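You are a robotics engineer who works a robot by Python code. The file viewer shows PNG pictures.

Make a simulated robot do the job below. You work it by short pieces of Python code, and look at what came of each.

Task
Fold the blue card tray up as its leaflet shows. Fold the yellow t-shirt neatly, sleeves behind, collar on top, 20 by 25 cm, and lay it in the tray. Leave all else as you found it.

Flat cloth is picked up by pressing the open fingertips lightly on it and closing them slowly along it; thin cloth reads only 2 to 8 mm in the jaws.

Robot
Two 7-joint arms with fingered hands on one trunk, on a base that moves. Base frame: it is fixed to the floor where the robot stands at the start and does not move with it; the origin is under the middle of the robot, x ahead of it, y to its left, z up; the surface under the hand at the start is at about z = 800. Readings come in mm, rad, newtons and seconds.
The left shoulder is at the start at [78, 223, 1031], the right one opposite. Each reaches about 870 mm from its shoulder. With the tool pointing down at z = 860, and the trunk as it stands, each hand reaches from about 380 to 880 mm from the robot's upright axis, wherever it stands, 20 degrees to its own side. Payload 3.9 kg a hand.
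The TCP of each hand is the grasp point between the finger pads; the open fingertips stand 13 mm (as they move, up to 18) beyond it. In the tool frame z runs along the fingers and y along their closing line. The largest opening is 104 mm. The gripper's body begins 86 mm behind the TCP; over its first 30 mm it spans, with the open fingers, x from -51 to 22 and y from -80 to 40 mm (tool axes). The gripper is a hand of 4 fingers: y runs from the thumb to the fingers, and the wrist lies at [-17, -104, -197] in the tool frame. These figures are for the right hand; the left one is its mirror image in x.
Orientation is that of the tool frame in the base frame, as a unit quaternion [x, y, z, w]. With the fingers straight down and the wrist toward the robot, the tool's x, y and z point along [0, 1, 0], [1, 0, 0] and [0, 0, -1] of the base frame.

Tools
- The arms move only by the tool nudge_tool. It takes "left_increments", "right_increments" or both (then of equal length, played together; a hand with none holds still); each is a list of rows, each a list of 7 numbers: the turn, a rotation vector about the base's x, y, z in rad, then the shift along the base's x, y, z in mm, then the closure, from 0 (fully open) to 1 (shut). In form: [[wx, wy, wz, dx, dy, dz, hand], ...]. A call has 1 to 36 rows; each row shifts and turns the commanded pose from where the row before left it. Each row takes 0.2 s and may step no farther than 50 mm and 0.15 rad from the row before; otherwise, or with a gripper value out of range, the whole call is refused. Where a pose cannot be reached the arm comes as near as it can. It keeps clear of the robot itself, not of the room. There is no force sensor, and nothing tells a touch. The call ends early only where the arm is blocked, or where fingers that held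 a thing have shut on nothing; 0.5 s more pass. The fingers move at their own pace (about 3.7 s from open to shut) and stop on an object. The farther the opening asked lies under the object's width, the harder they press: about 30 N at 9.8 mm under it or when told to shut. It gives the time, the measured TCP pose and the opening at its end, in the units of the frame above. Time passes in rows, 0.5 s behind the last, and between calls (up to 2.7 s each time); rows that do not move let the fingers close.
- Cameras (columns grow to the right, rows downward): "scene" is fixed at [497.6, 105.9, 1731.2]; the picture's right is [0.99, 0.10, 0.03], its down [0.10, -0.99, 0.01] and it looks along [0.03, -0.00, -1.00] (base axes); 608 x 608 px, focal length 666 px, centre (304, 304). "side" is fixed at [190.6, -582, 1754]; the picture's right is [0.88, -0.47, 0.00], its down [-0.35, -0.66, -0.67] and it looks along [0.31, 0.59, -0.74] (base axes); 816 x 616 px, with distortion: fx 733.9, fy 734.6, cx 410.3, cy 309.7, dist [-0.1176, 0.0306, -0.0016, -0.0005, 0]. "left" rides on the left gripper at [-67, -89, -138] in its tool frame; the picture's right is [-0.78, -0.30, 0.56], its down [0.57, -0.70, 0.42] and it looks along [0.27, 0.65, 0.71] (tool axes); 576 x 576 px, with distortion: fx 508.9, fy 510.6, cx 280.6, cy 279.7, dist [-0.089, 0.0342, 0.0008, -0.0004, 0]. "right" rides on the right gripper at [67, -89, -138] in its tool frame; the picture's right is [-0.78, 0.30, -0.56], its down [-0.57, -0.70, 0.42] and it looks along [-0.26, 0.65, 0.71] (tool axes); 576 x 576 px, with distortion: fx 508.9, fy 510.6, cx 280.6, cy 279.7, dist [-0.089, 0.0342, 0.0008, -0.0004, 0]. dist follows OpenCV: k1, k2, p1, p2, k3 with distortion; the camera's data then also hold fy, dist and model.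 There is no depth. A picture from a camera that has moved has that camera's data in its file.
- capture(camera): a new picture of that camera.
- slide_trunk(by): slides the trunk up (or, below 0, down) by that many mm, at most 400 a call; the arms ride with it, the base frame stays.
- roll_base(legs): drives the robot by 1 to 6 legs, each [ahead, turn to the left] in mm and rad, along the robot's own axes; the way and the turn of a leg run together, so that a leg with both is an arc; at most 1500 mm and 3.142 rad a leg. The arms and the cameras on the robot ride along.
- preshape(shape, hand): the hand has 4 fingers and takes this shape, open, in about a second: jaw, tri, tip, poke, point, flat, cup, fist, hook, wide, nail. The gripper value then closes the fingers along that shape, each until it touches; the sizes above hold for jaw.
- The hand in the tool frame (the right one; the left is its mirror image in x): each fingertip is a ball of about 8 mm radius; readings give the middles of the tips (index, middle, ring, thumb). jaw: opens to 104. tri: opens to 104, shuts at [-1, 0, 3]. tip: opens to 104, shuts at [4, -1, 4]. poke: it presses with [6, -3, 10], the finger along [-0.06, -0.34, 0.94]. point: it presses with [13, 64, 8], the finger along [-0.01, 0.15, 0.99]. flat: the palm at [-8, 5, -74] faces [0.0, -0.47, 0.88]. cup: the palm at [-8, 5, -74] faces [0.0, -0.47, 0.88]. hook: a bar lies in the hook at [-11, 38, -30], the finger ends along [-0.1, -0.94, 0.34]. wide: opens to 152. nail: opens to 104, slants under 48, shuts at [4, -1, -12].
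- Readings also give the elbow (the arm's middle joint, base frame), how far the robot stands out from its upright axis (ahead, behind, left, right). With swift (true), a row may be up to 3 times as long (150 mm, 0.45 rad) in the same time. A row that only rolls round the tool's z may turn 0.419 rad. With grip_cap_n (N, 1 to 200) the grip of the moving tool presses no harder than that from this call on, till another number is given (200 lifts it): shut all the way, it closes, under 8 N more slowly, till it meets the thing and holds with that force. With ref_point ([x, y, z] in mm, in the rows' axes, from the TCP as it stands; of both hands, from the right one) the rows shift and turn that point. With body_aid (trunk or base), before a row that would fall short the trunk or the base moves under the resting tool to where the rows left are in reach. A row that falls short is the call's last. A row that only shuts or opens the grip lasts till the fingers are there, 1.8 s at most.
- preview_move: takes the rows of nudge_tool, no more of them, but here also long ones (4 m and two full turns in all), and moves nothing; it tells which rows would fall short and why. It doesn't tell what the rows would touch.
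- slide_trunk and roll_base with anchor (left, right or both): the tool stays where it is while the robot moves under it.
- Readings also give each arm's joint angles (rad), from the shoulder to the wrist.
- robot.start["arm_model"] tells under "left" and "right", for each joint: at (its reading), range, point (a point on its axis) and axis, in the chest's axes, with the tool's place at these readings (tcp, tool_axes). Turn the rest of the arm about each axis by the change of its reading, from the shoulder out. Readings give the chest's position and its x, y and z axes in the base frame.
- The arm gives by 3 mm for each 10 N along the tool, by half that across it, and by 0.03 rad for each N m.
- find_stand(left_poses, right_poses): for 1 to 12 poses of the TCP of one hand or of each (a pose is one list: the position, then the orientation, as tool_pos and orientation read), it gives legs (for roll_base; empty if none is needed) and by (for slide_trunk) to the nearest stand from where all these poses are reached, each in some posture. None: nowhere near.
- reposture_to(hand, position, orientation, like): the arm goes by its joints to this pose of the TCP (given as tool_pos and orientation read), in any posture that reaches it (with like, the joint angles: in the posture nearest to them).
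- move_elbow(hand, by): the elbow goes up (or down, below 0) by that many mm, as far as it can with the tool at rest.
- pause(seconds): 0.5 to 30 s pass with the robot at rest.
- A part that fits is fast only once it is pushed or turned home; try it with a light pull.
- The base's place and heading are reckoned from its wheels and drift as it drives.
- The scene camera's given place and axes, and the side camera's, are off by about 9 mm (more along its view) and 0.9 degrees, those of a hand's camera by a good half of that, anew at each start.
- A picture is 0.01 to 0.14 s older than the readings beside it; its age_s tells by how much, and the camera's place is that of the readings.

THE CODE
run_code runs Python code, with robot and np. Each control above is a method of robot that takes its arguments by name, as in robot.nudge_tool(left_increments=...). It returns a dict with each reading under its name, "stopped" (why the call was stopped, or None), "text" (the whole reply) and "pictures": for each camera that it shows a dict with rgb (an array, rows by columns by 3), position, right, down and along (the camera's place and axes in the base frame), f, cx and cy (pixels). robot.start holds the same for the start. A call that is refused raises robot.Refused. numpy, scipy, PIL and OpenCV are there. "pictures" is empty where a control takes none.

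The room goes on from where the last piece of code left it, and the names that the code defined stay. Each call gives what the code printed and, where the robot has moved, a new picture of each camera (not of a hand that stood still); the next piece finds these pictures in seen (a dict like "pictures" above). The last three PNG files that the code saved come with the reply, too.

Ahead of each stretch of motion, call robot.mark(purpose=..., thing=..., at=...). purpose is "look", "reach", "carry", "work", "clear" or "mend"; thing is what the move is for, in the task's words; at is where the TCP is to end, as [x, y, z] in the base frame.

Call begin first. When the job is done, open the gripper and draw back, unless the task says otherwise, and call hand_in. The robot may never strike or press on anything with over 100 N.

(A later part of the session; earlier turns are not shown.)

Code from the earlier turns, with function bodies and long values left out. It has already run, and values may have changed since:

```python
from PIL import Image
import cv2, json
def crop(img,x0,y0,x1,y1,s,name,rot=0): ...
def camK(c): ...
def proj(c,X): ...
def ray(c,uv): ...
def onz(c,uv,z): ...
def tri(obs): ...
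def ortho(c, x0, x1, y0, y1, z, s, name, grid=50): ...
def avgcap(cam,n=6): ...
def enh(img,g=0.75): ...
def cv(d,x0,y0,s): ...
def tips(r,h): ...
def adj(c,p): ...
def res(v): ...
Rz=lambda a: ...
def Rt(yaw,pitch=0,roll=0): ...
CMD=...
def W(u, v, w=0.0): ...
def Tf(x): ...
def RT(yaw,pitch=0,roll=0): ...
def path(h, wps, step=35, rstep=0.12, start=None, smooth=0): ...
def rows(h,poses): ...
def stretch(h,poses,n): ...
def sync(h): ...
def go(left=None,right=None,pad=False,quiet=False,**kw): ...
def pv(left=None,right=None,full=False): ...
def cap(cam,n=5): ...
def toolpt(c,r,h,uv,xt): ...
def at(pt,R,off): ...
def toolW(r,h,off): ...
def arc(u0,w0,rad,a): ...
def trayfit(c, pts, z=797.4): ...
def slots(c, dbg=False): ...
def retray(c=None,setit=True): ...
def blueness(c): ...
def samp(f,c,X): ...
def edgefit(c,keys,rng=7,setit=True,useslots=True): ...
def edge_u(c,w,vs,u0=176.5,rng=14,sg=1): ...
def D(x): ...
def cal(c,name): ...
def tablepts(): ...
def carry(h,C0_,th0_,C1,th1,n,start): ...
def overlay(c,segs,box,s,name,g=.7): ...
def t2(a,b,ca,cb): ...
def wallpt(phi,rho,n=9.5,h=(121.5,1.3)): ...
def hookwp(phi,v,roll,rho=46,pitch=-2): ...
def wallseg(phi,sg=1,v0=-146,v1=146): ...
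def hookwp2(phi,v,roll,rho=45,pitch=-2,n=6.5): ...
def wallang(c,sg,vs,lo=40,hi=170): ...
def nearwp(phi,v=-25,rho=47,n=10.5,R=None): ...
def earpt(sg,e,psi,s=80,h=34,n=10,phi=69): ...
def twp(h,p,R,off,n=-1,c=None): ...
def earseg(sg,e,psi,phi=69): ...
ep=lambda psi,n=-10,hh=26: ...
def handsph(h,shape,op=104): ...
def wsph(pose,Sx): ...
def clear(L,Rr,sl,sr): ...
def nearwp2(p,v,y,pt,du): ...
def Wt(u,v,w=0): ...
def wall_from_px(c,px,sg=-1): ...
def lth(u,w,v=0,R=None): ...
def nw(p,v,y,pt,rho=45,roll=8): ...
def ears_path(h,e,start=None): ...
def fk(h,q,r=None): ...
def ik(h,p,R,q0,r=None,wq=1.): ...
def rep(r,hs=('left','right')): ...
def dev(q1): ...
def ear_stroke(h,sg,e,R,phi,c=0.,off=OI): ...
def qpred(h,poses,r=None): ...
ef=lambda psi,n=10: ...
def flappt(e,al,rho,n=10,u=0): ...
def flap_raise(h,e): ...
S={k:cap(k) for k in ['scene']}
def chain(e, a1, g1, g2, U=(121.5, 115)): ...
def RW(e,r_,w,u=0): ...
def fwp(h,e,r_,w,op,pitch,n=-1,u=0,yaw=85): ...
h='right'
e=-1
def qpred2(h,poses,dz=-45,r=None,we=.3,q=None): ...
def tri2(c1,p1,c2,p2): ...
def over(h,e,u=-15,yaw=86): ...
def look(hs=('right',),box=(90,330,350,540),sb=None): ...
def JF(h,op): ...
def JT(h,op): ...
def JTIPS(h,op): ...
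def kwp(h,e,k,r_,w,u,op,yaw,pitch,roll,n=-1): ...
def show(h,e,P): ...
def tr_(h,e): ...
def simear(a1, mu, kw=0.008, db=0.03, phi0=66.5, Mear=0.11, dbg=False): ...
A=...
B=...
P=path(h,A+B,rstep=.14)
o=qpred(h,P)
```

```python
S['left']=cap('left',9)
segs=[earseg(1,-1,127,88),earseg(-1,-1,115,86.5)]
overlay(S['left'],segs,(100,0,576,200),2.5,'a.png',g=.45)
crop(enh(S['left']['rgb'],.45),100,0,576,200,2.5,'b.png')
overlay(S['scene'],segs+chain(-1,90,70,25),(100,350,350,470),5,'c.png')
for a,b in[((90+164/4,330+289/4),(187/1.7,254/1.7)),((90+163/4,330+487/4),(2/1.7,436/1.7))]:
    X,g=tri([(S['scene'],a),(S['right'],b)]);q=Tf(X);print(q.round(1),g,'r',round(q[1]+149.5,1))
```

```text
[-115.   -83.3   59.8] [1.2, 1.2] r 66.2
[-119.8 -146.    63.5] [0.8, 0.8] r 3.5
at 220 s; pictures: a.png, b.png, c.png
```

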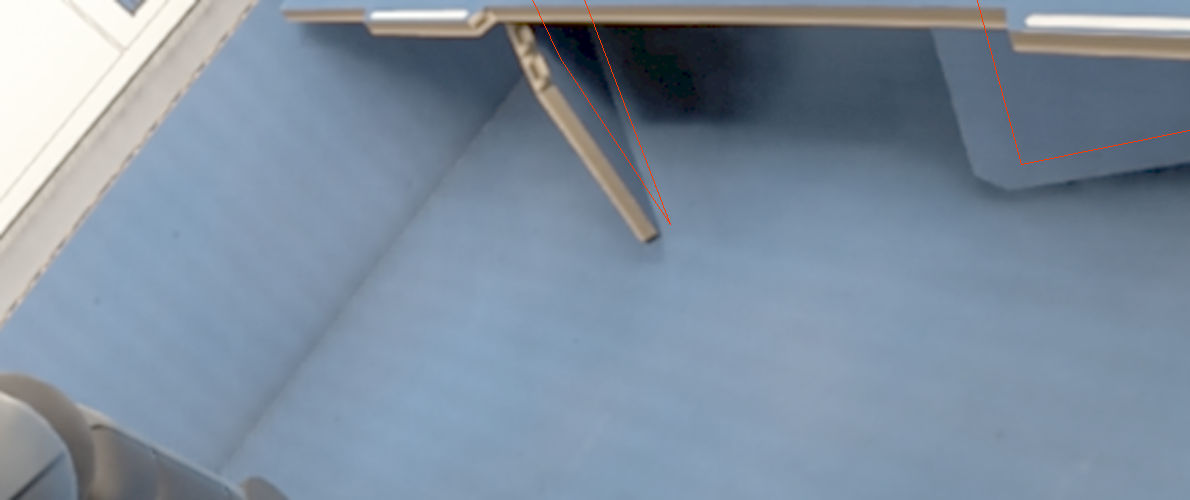

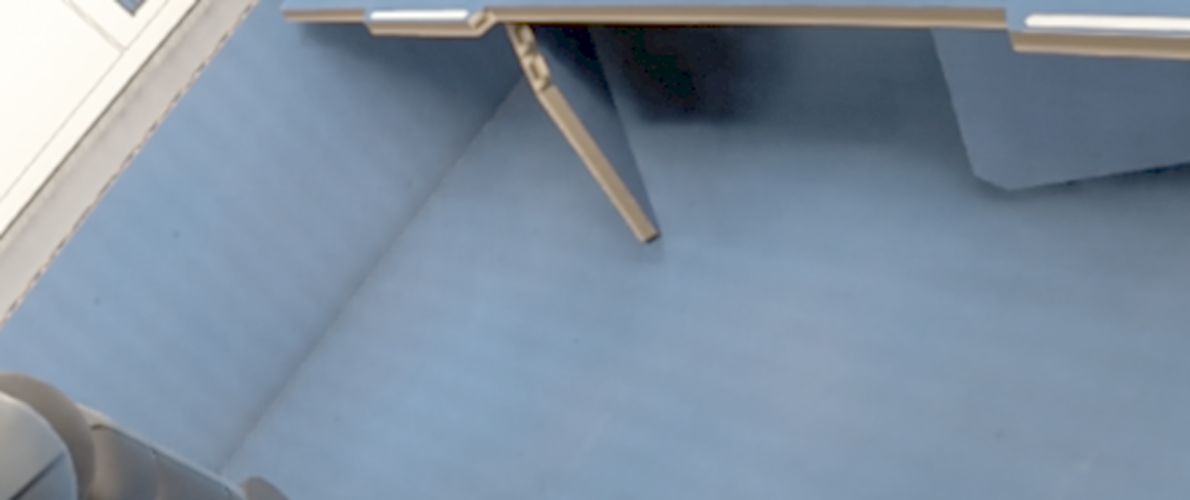

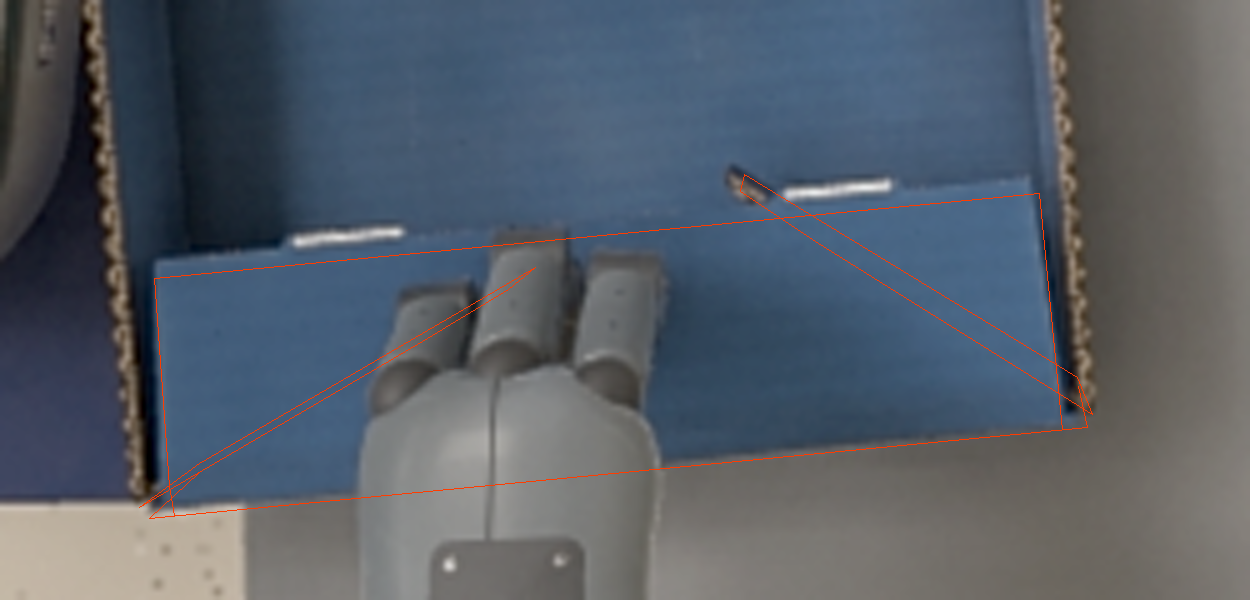

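```python
B=[kwp(h,e,1,r_,w,-15,op,87,pt,0) for r_,w,op,pt in[(33,60.5,37,-4),(29,60,34,-8),(25,59,31,-12)]]
P=path(h,B,rstep=.14);show(h,e,P)
robot.mark(purpose='work',thing='blue card tray: right inner wall',at=[float(x) for x in P[-1][0]])
r=go(right=P)
def look2():
    look(('right','left'))
    crop(enh(S['left']['rgb'],.45),100,0,576,200,2.5,'c.png');tr_(h,e)
    print([wallang(S['scene'],sg,np.arange(-100,20,5)) for sg in(1,-1)])
look2()
```

```text
[[-35, 34, 59], [-15, 33, 60], [7, 34, 64], [-28, -18, 58]]
[[-35, 30, 59], [-15, 29, 60], [7, 30, 64], [-28, -19, 55]]
[[-35, 26, 58], [-15, 25, 59], [7, 25, 63], [-28, -19, 51]]
right [401.9, -82.9, 863.7] err [0.1 1.8 8.2] [ 0.01  -0.006 -0.001] open 26.8 q [1.34, 1.0, -1.48, 1.5, 2.5, -0.9, -1.37] elbow [162.8, -391.0, 1173.2]
t 221.1 stopped None chest [-163.5, -0.6, 1159.4] []
[[-34.0, 24.3, 67.2], [-14.4, 22.6, 68.8], [5.0, 21.3, 69.1], [-28.1, -3.8, 65.6]]
[(92.0, 18.4), (89.0, 17.4)]
at 221 s; pictures: scene, right, side, a.png, b.png, c.png
```

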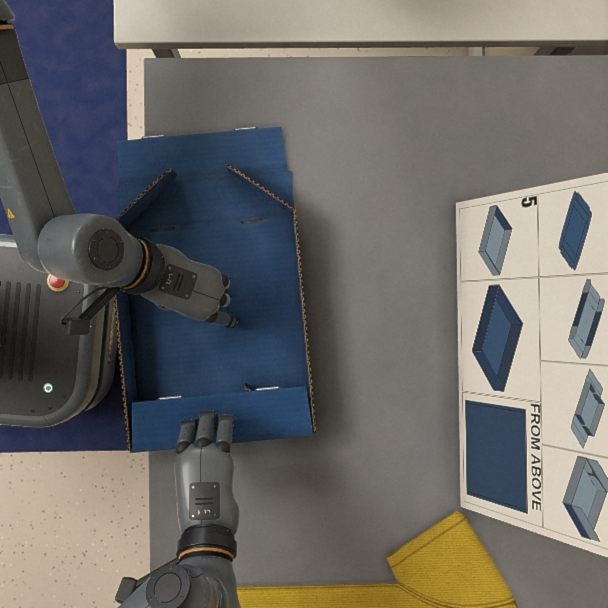

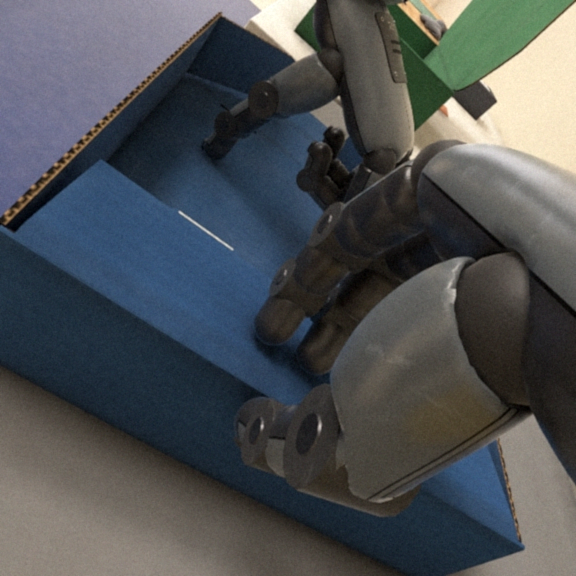

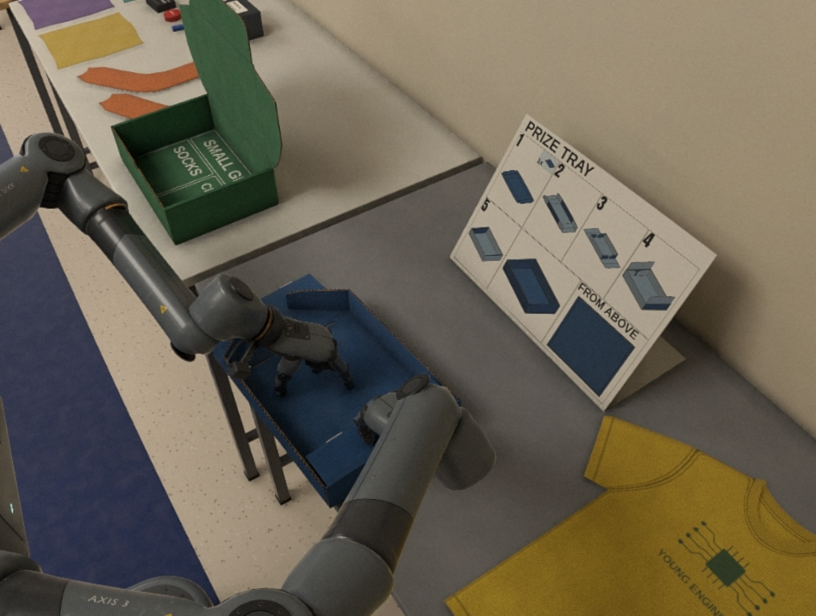

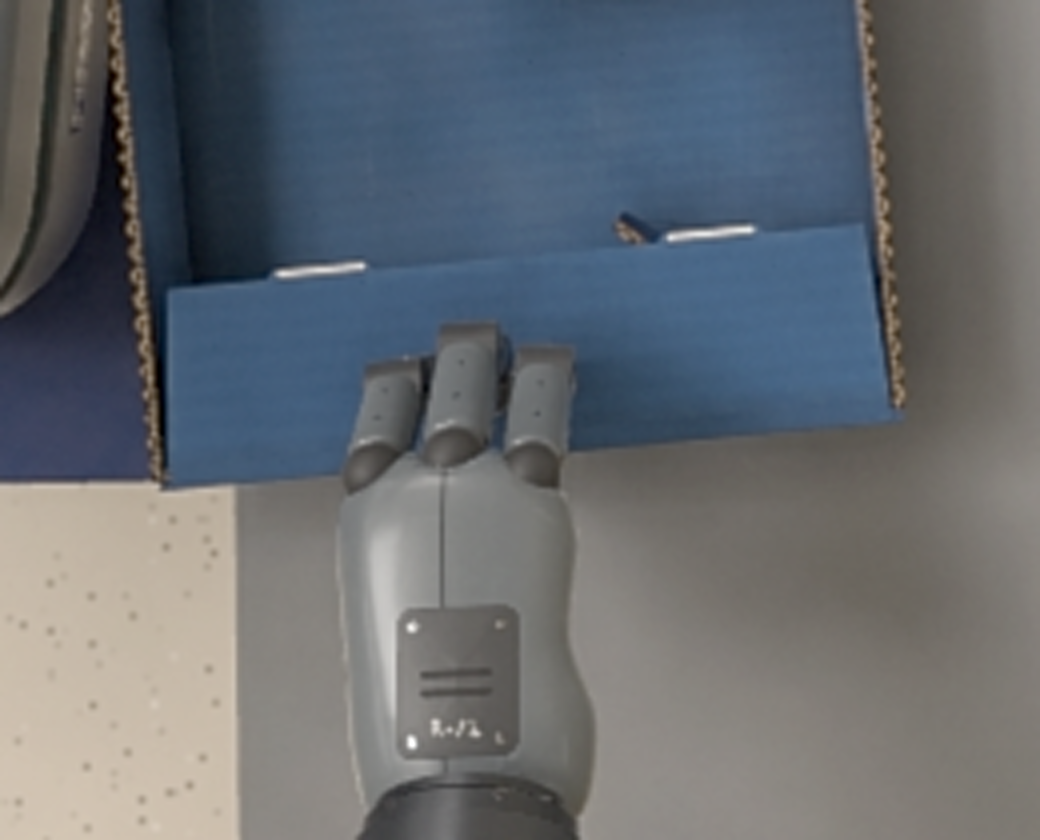

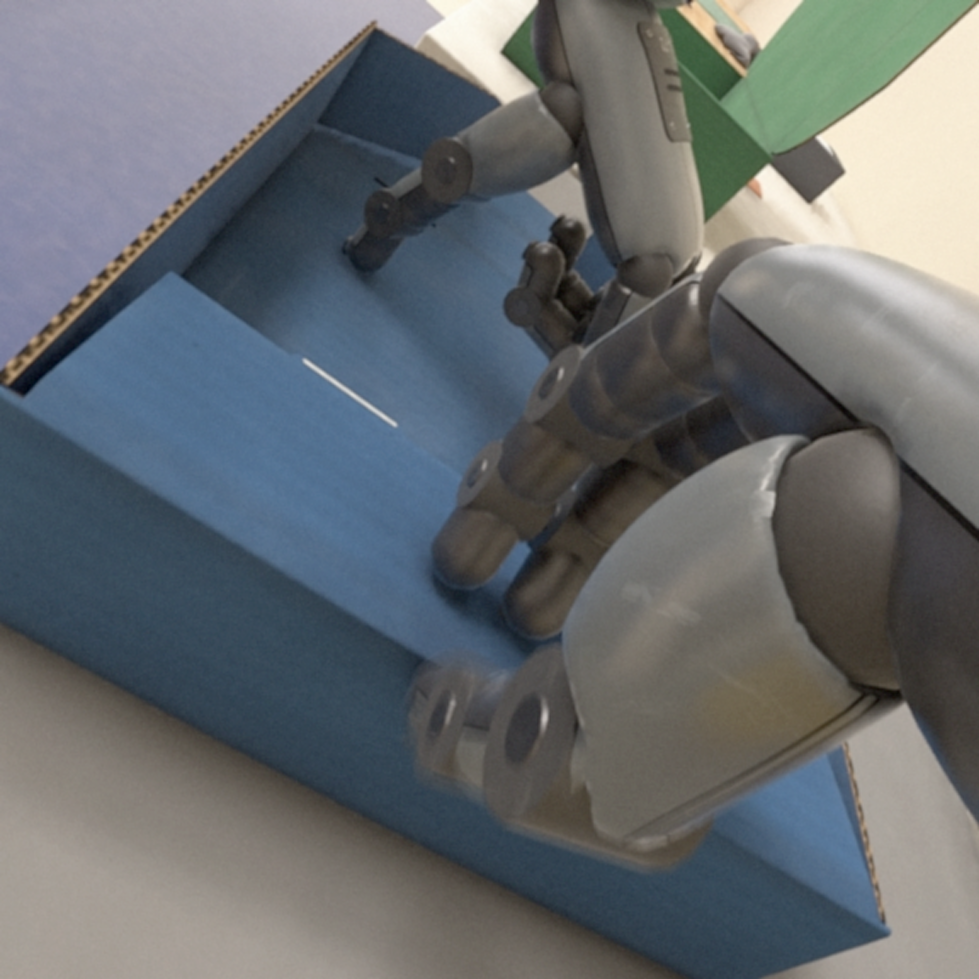

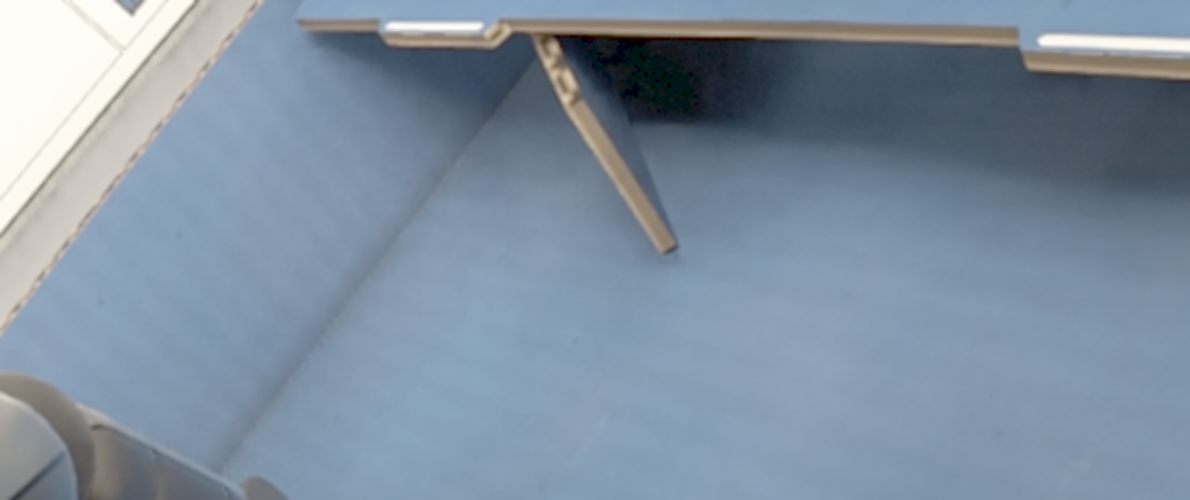

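```python
r=robot.capture(camera='right');print(r['text'][:1500]);print(r.keys())
S['right']=cap('right');Image.fromarray(cv2.resize(enh(S['right']['rgb'],.7),None,fx=1.7,fy=1.7)).save('a.png')
```

```text
taken
dict_keys(['stopped', 'text', 'taken', 'pictures'])
at 224 s; pictures: a.png
```

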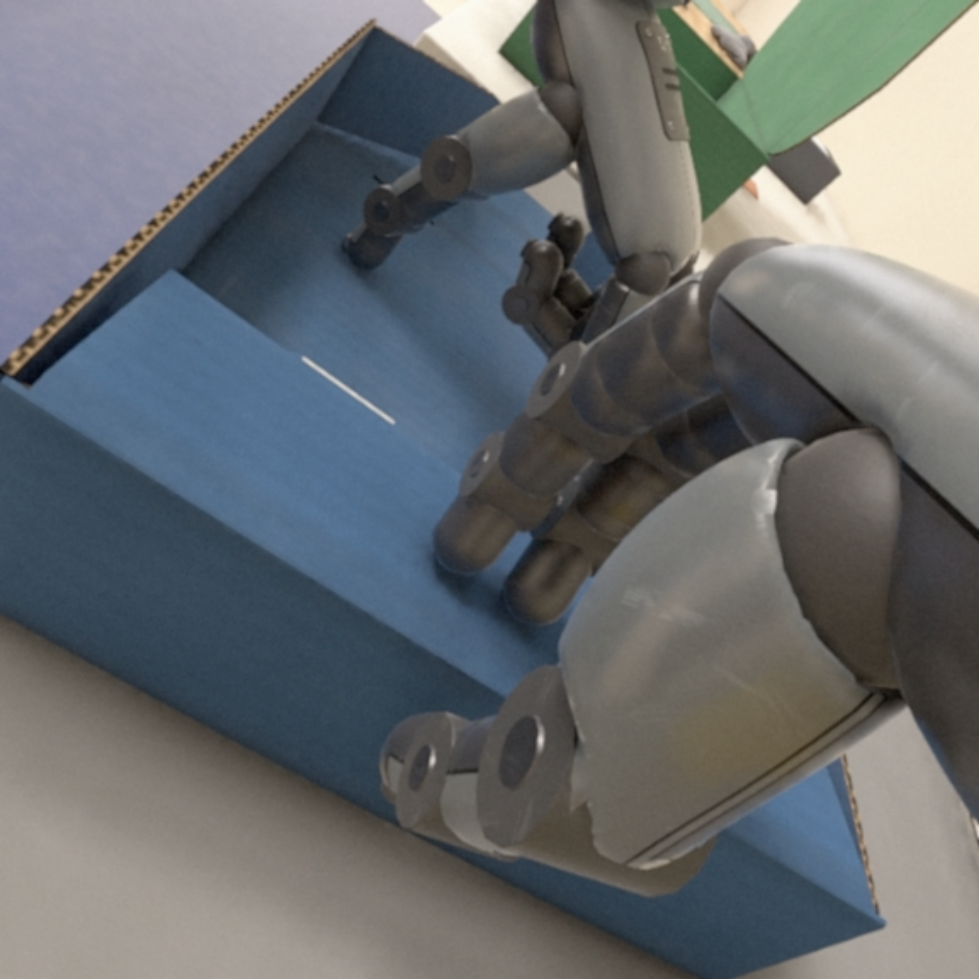

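```python
B=[kwp(h,e,1,r_,w,-15,op,87,pt,0) for r_,w,op,pt in[(36,64,37,-8),(44,72,43,-4),(42,83,44,-1),(37,90,44,0),(37,90,44,0)]]
P=path(h,B,rstep=.14)
robot.mark(purpose='mend',thing='blue card tray: far right ear',at=[float(x) for x in P[-1][0]])
r=go(right=P)
look2()
```

```text
right [400.7, -79.4, 892.0] err [ 0.3 -0.4  0.6] [ 0.    -0.006 -0.001] open 43.9 q [1.56, 0.99, -1.64, 1.62, 2.34, -0.87, -1.11] elbow [170.1, -373.9, 1222.0]
t 225.6 stopped None chest [-162.9, -0.8, 1160.5] []
[[-33.8, 36.7, 91.0], [-14.5, 37.3, 91.3], [6.4, 35.0, 95.0], [-28.8, -22.0, 91.4]]
[(73.5, 19.1), (84.0, 16.0)]
at 226 s; pictures: scene, right, side, a.png, b.png, c.png
```

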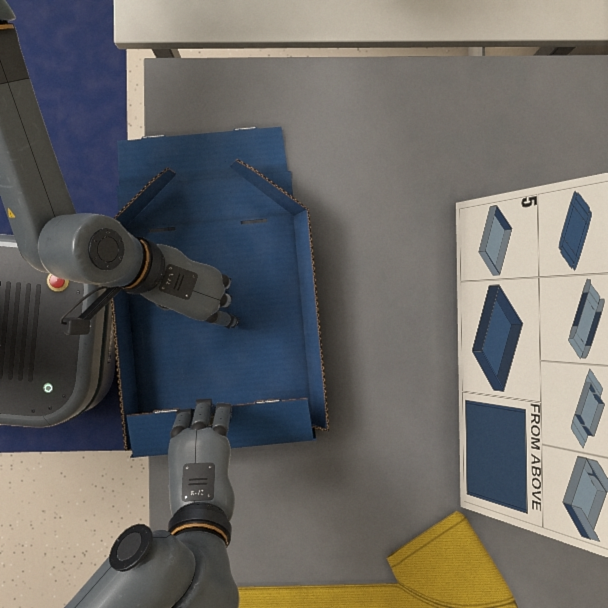

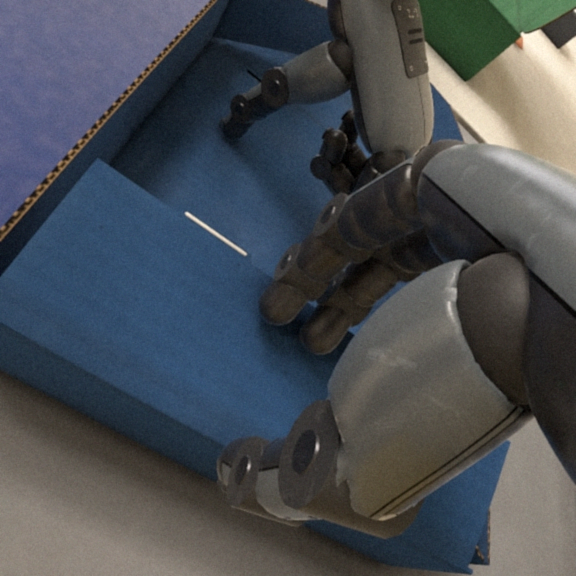

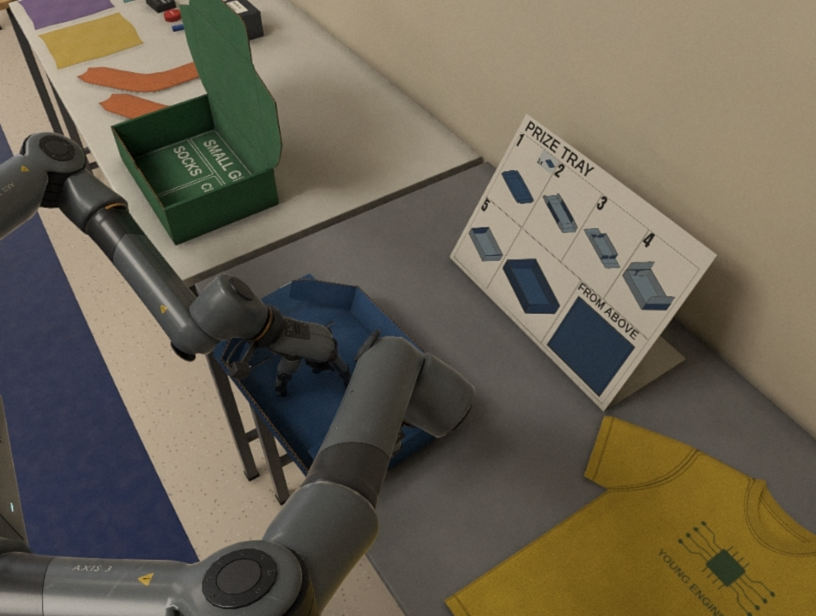

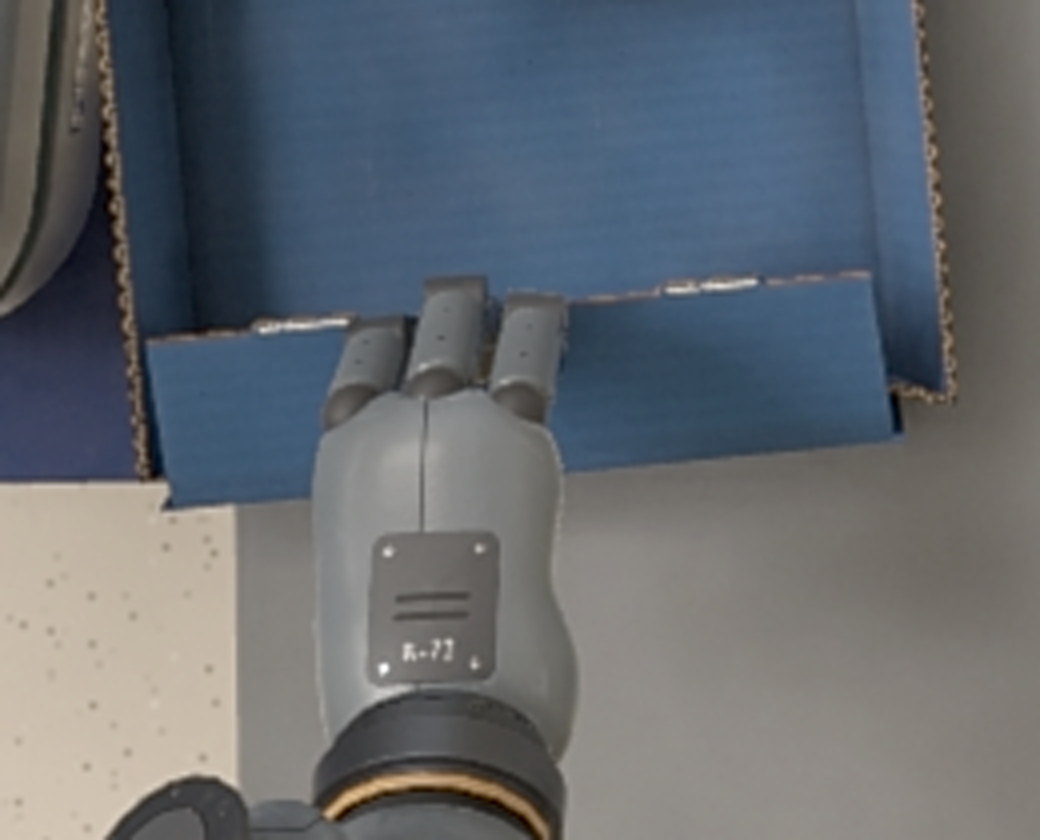

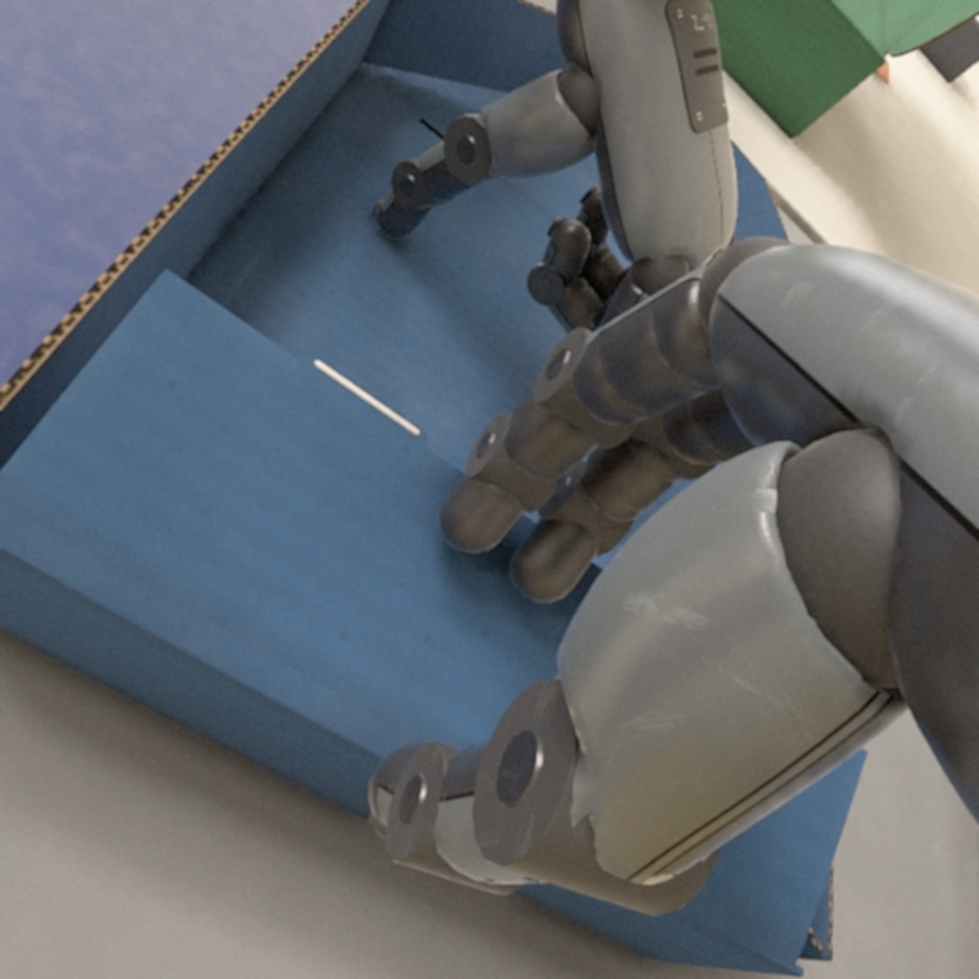

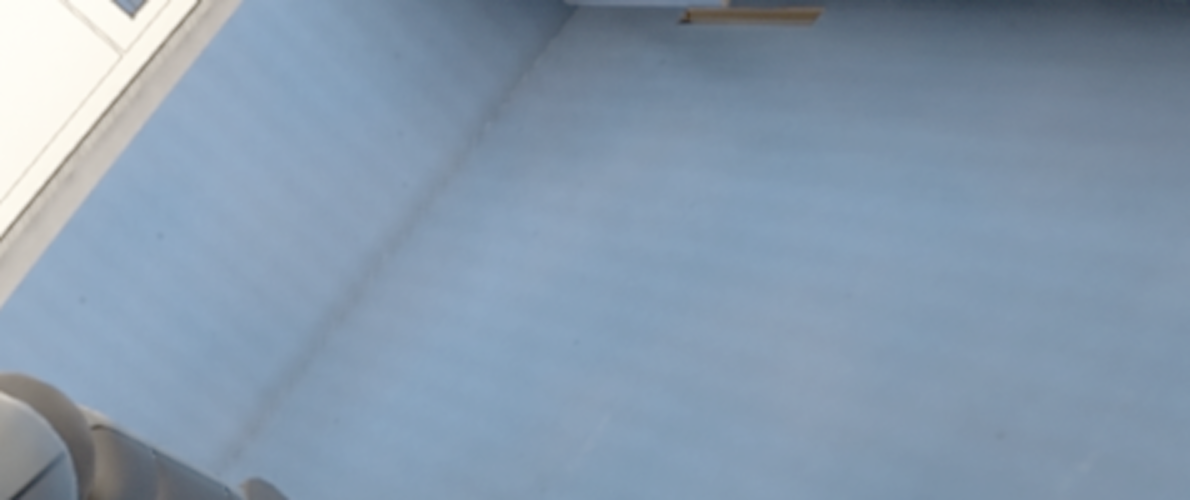

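```python
B=[kwp(h,e,1,r_,w,-15,op,87,pt,0) for r_,w,op,pt in[(37,83,44,0),(38,76,44,0),(39,69,44,0),(40,62,44,-1),(40,56,44,-2)]]
P=path(h,B,rstep=.14)
robot.mark(purpose='work',thing='blue card tray: right inner wall',at=[float(x) for x in P[-1][0]])
r=go(right=P)
look2()
```

```text
right [399.7, -74.5, 862.0] err [-0.2  1.7  5.6] [ 0.009 -0.002  0.003] open 44.5 q [1.46, 0.96, -1.61, 1.57, 2.35, -0.84, -1.17] elbow [174.0, -373.0, 1197.1]
t 227.3 stopped None chest [-163.6, -0.8, 1160.7] []
[[-34.0, 41.8, 62.3], [-14.9, 41.7, 63.4], [6.1, 40.1, 66.2], [-28.8, -16.9, 60.1]]
[(94.5, 18.9), (87.0, 17.5)]
at 228 s; pictures: scene, right, side, a.png, b.png, c.png
```

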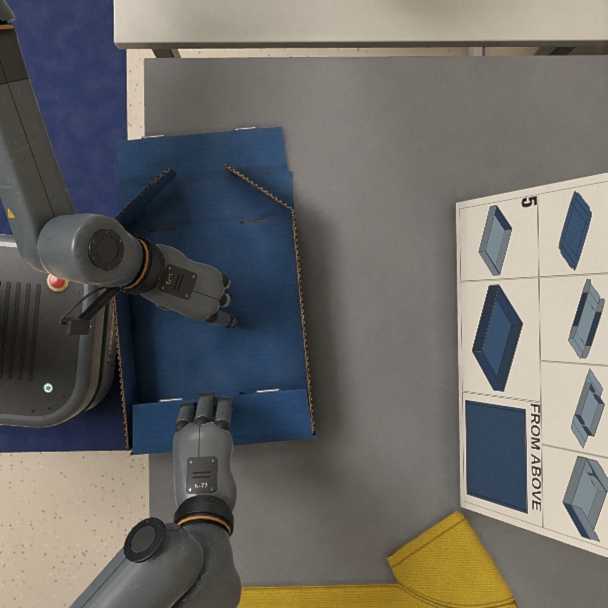

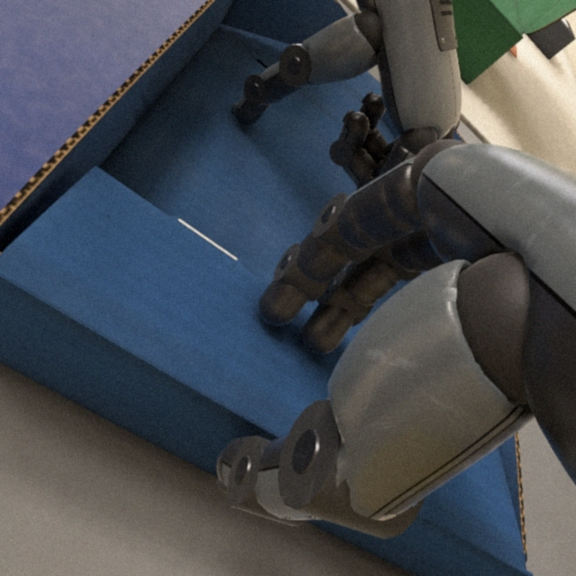

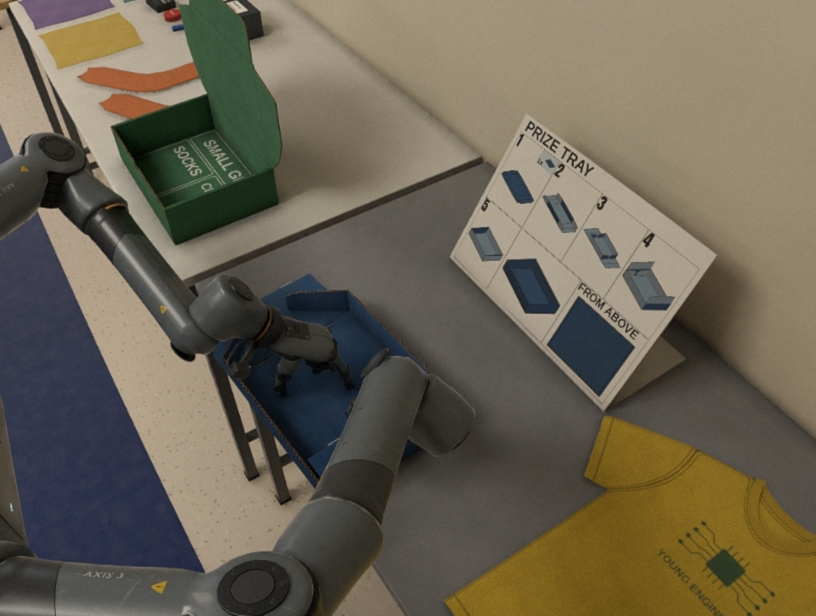

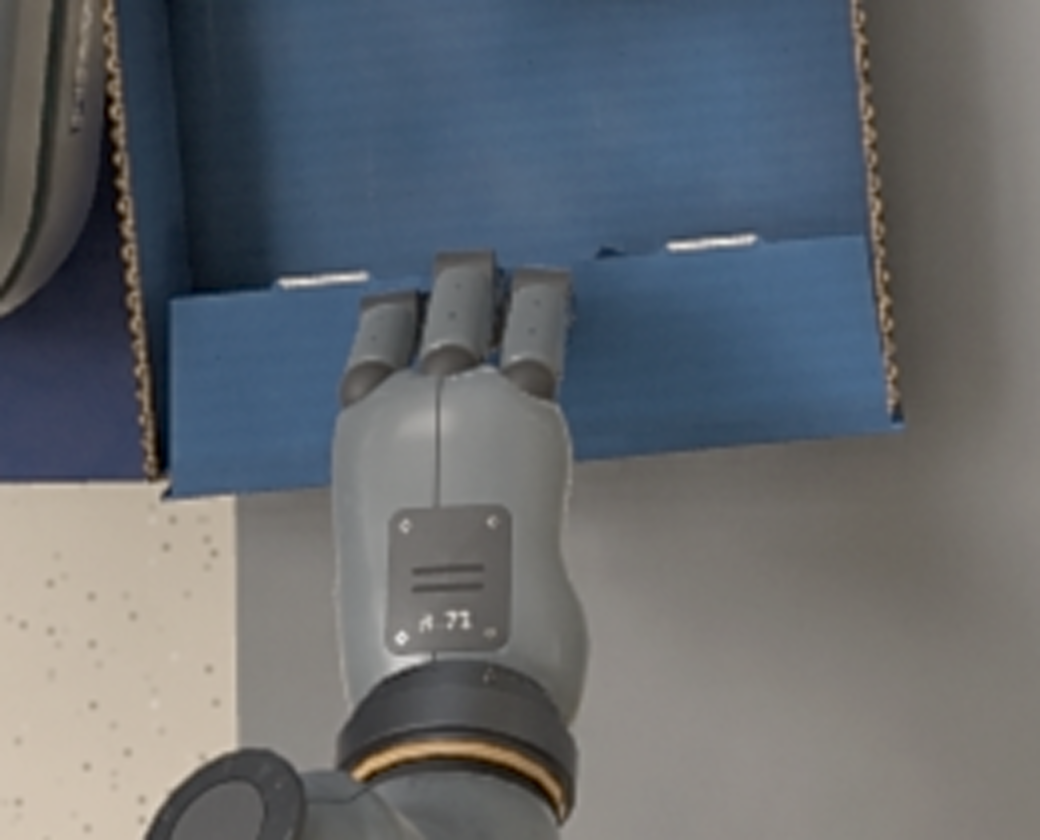

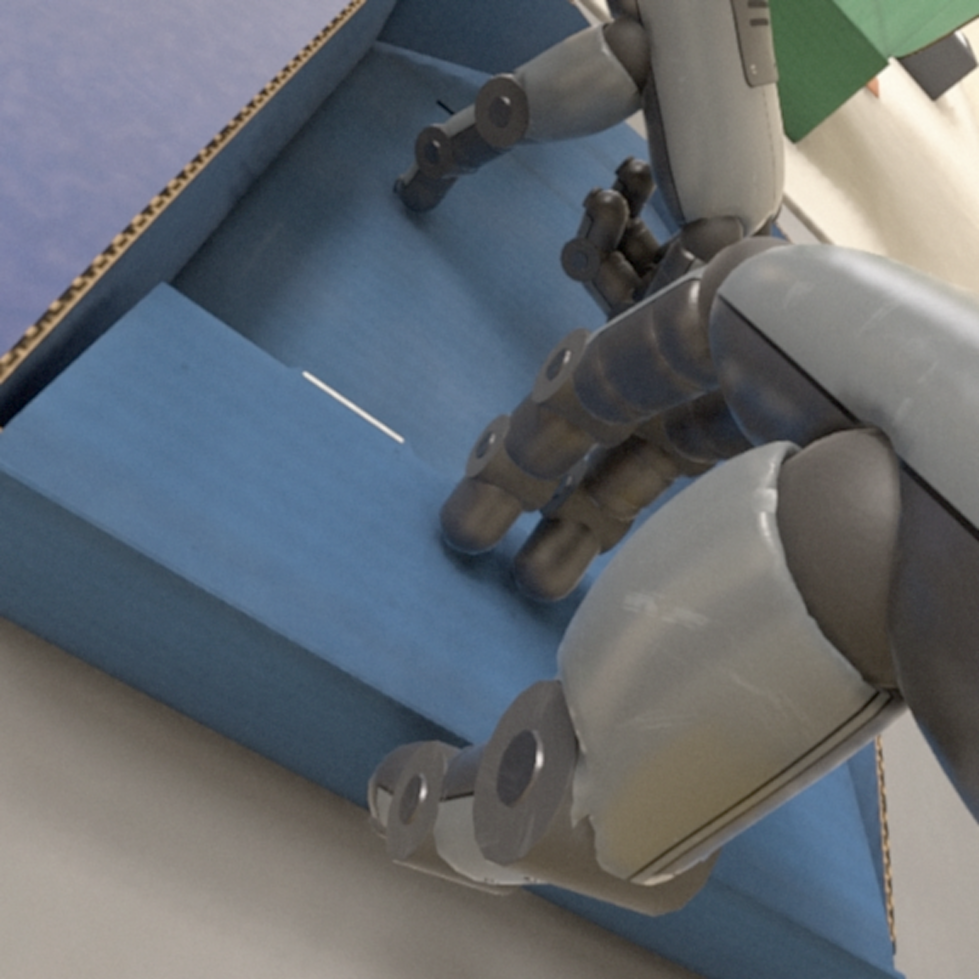

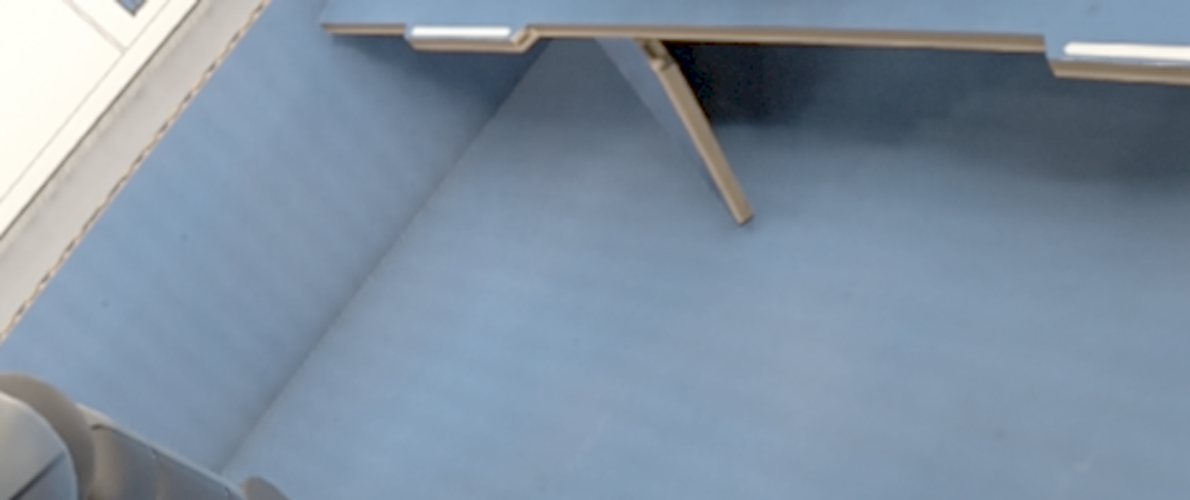

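```python
B=[kwp(h,e,1,r_,w,-15,op,87,pt,0) for r_,w,op,pt in[(36,54,44,-2),(31,53,44,-2),(27,52,44,-2)]]
P=path(h,B,rstep=.14)
r=go(right=P)
look2()
```

```text
right [401.0, -83.0, 862.5] err [-1.2  6.  10.1] [ 0.026 -0.007  0.005] open 47.9 q [1.44, 0.98, -1.58, 1.57, 2.36, -0.86, -1.21] elbow [170.0, -379.9, 1194.1]
t 230.8 stopped None chest [-165.0, 0.3, 1160.7] []
[[-35.8, 34.6, 64.7], [-14.8, 41.1, 62.2], [5.9, 31.5, 67.3], [-28.9, -25.4, 60.1]]
[(94.5, 19.1), (87.0, 17.4)]
at 231 s; pictures: scene, right, side, a.png, b.png, c.png
```

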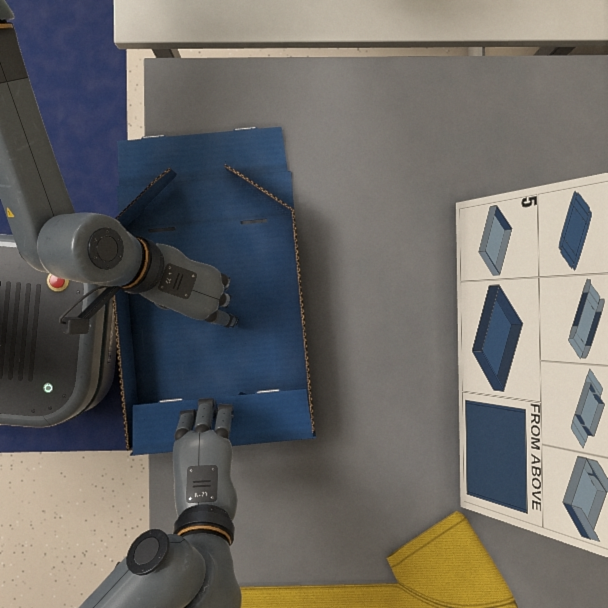

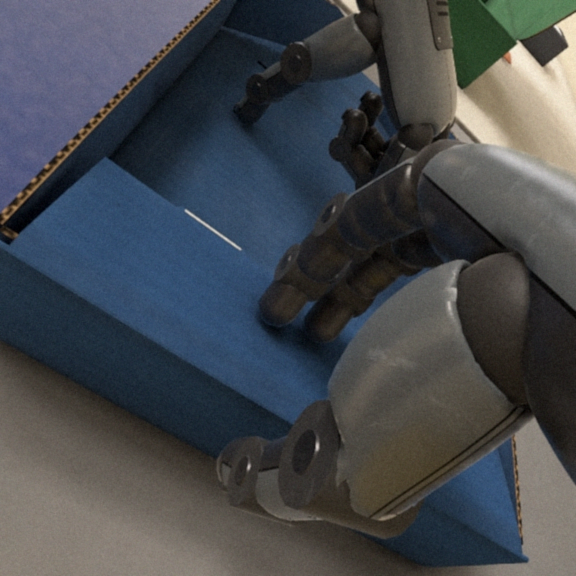

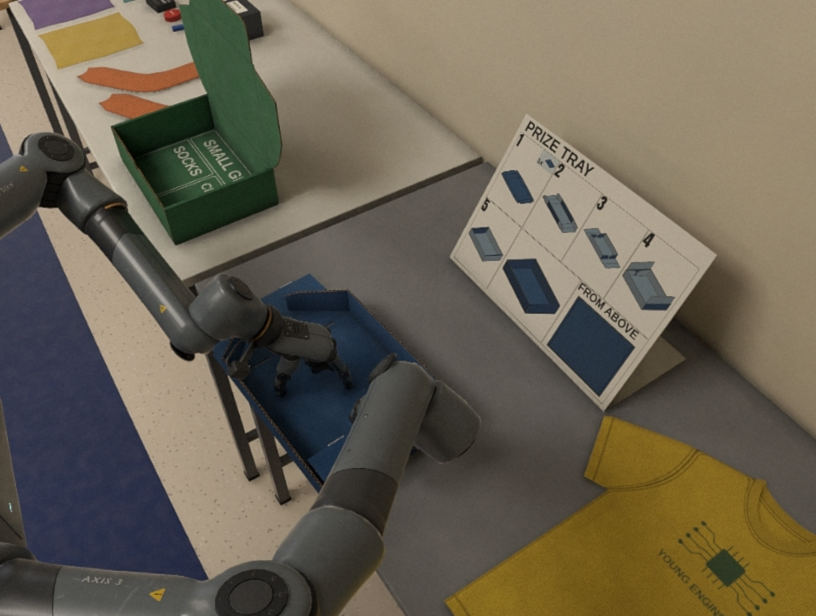

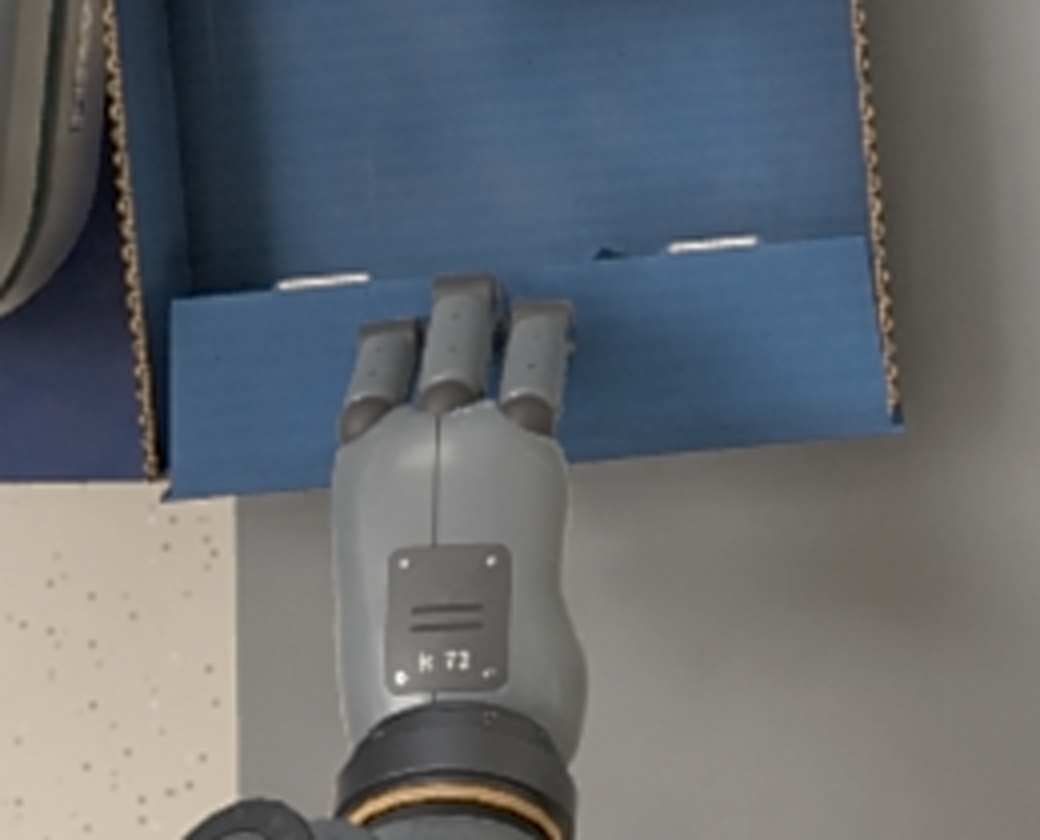

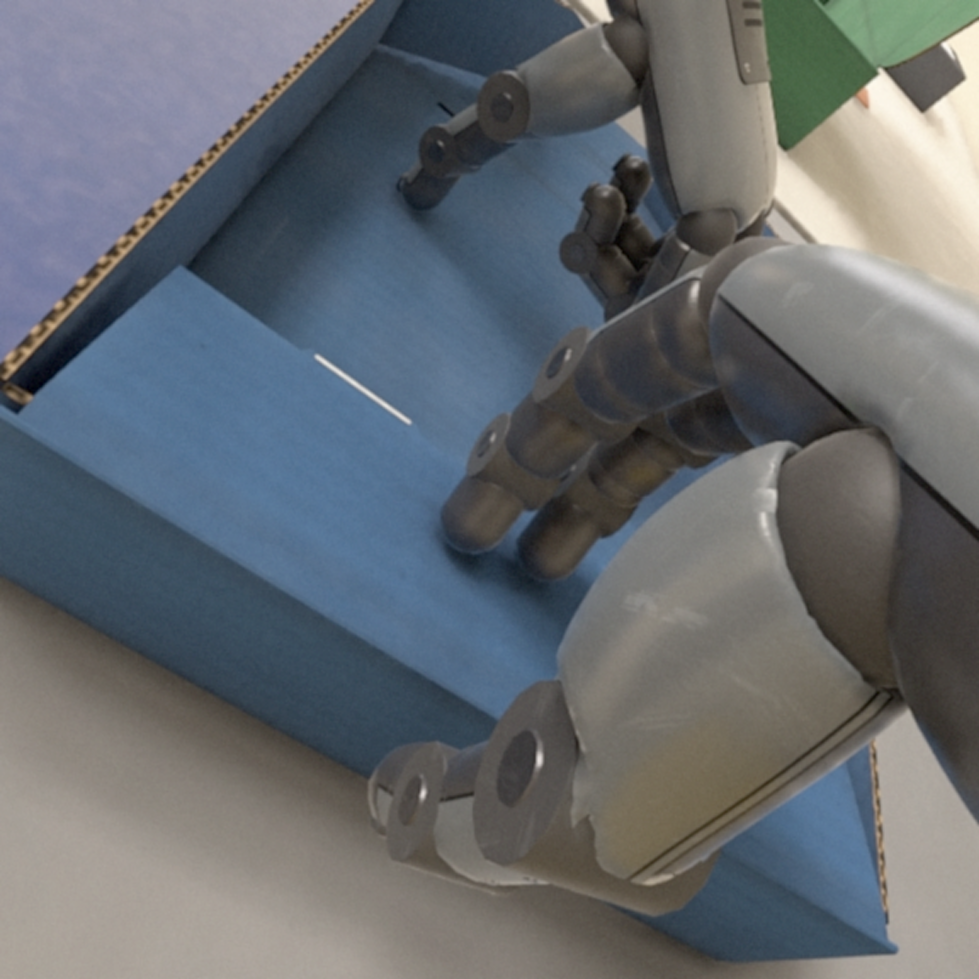

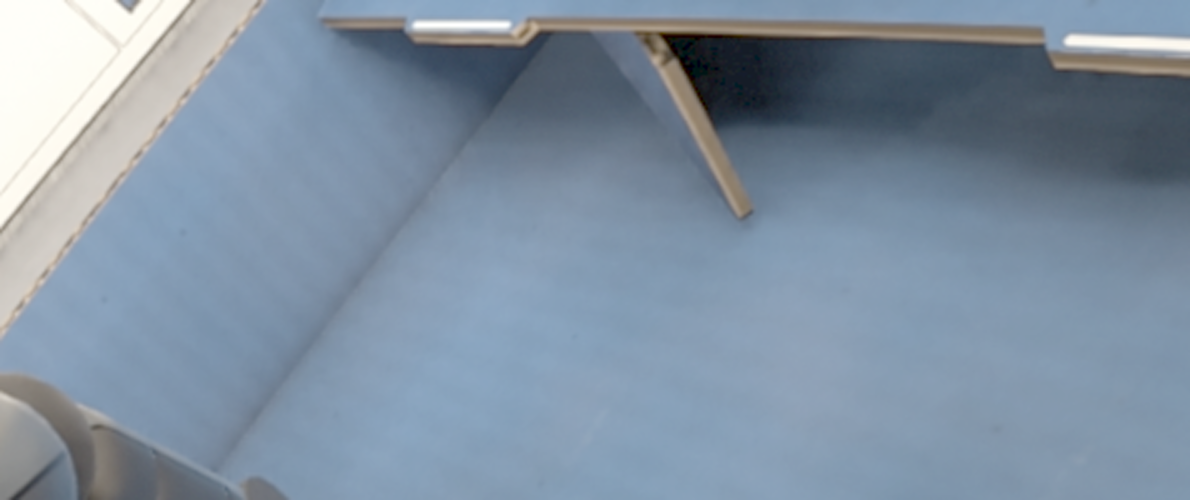

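```python
B=[kwp(h,e,1,r_,w,-15,op,87,pt,0) for r_,w,op,pt in[(27,57,44,-2),(25,60,44,-2),(22,61,44,-2)]]
P=path(h,B,rstep=.14)
robot.mark(purpose='mend',thing='blue card tray: far right ear',at=[float(x) for x in P[-1][0]])
r=go(right=P)
look2()
```

```text
right [402.4, -90.6, 865.7] err [-0.6  3.3  4.3] [ 0.009 -0.004  0.003] open 41.9 q [1.47, 0.99, -1.61, 1.57, 2.38, -0.87, -1.21] elbow [168.9, -380.0, 1200.1]
t 232.3 stopped None chest [-163.6, -0.1, 1158.9] []
[[-35.4, 27.1, 66.1], [-15.0, 17.8, 67.1], [6.0, 23.7, 69.9], [-28.9, -33.2, 63.8]]
[(89.0, 18.9), (86.5, 17.3)]
at 233 s; pictures: scene, right, side, a.png, b.png, c.png
```

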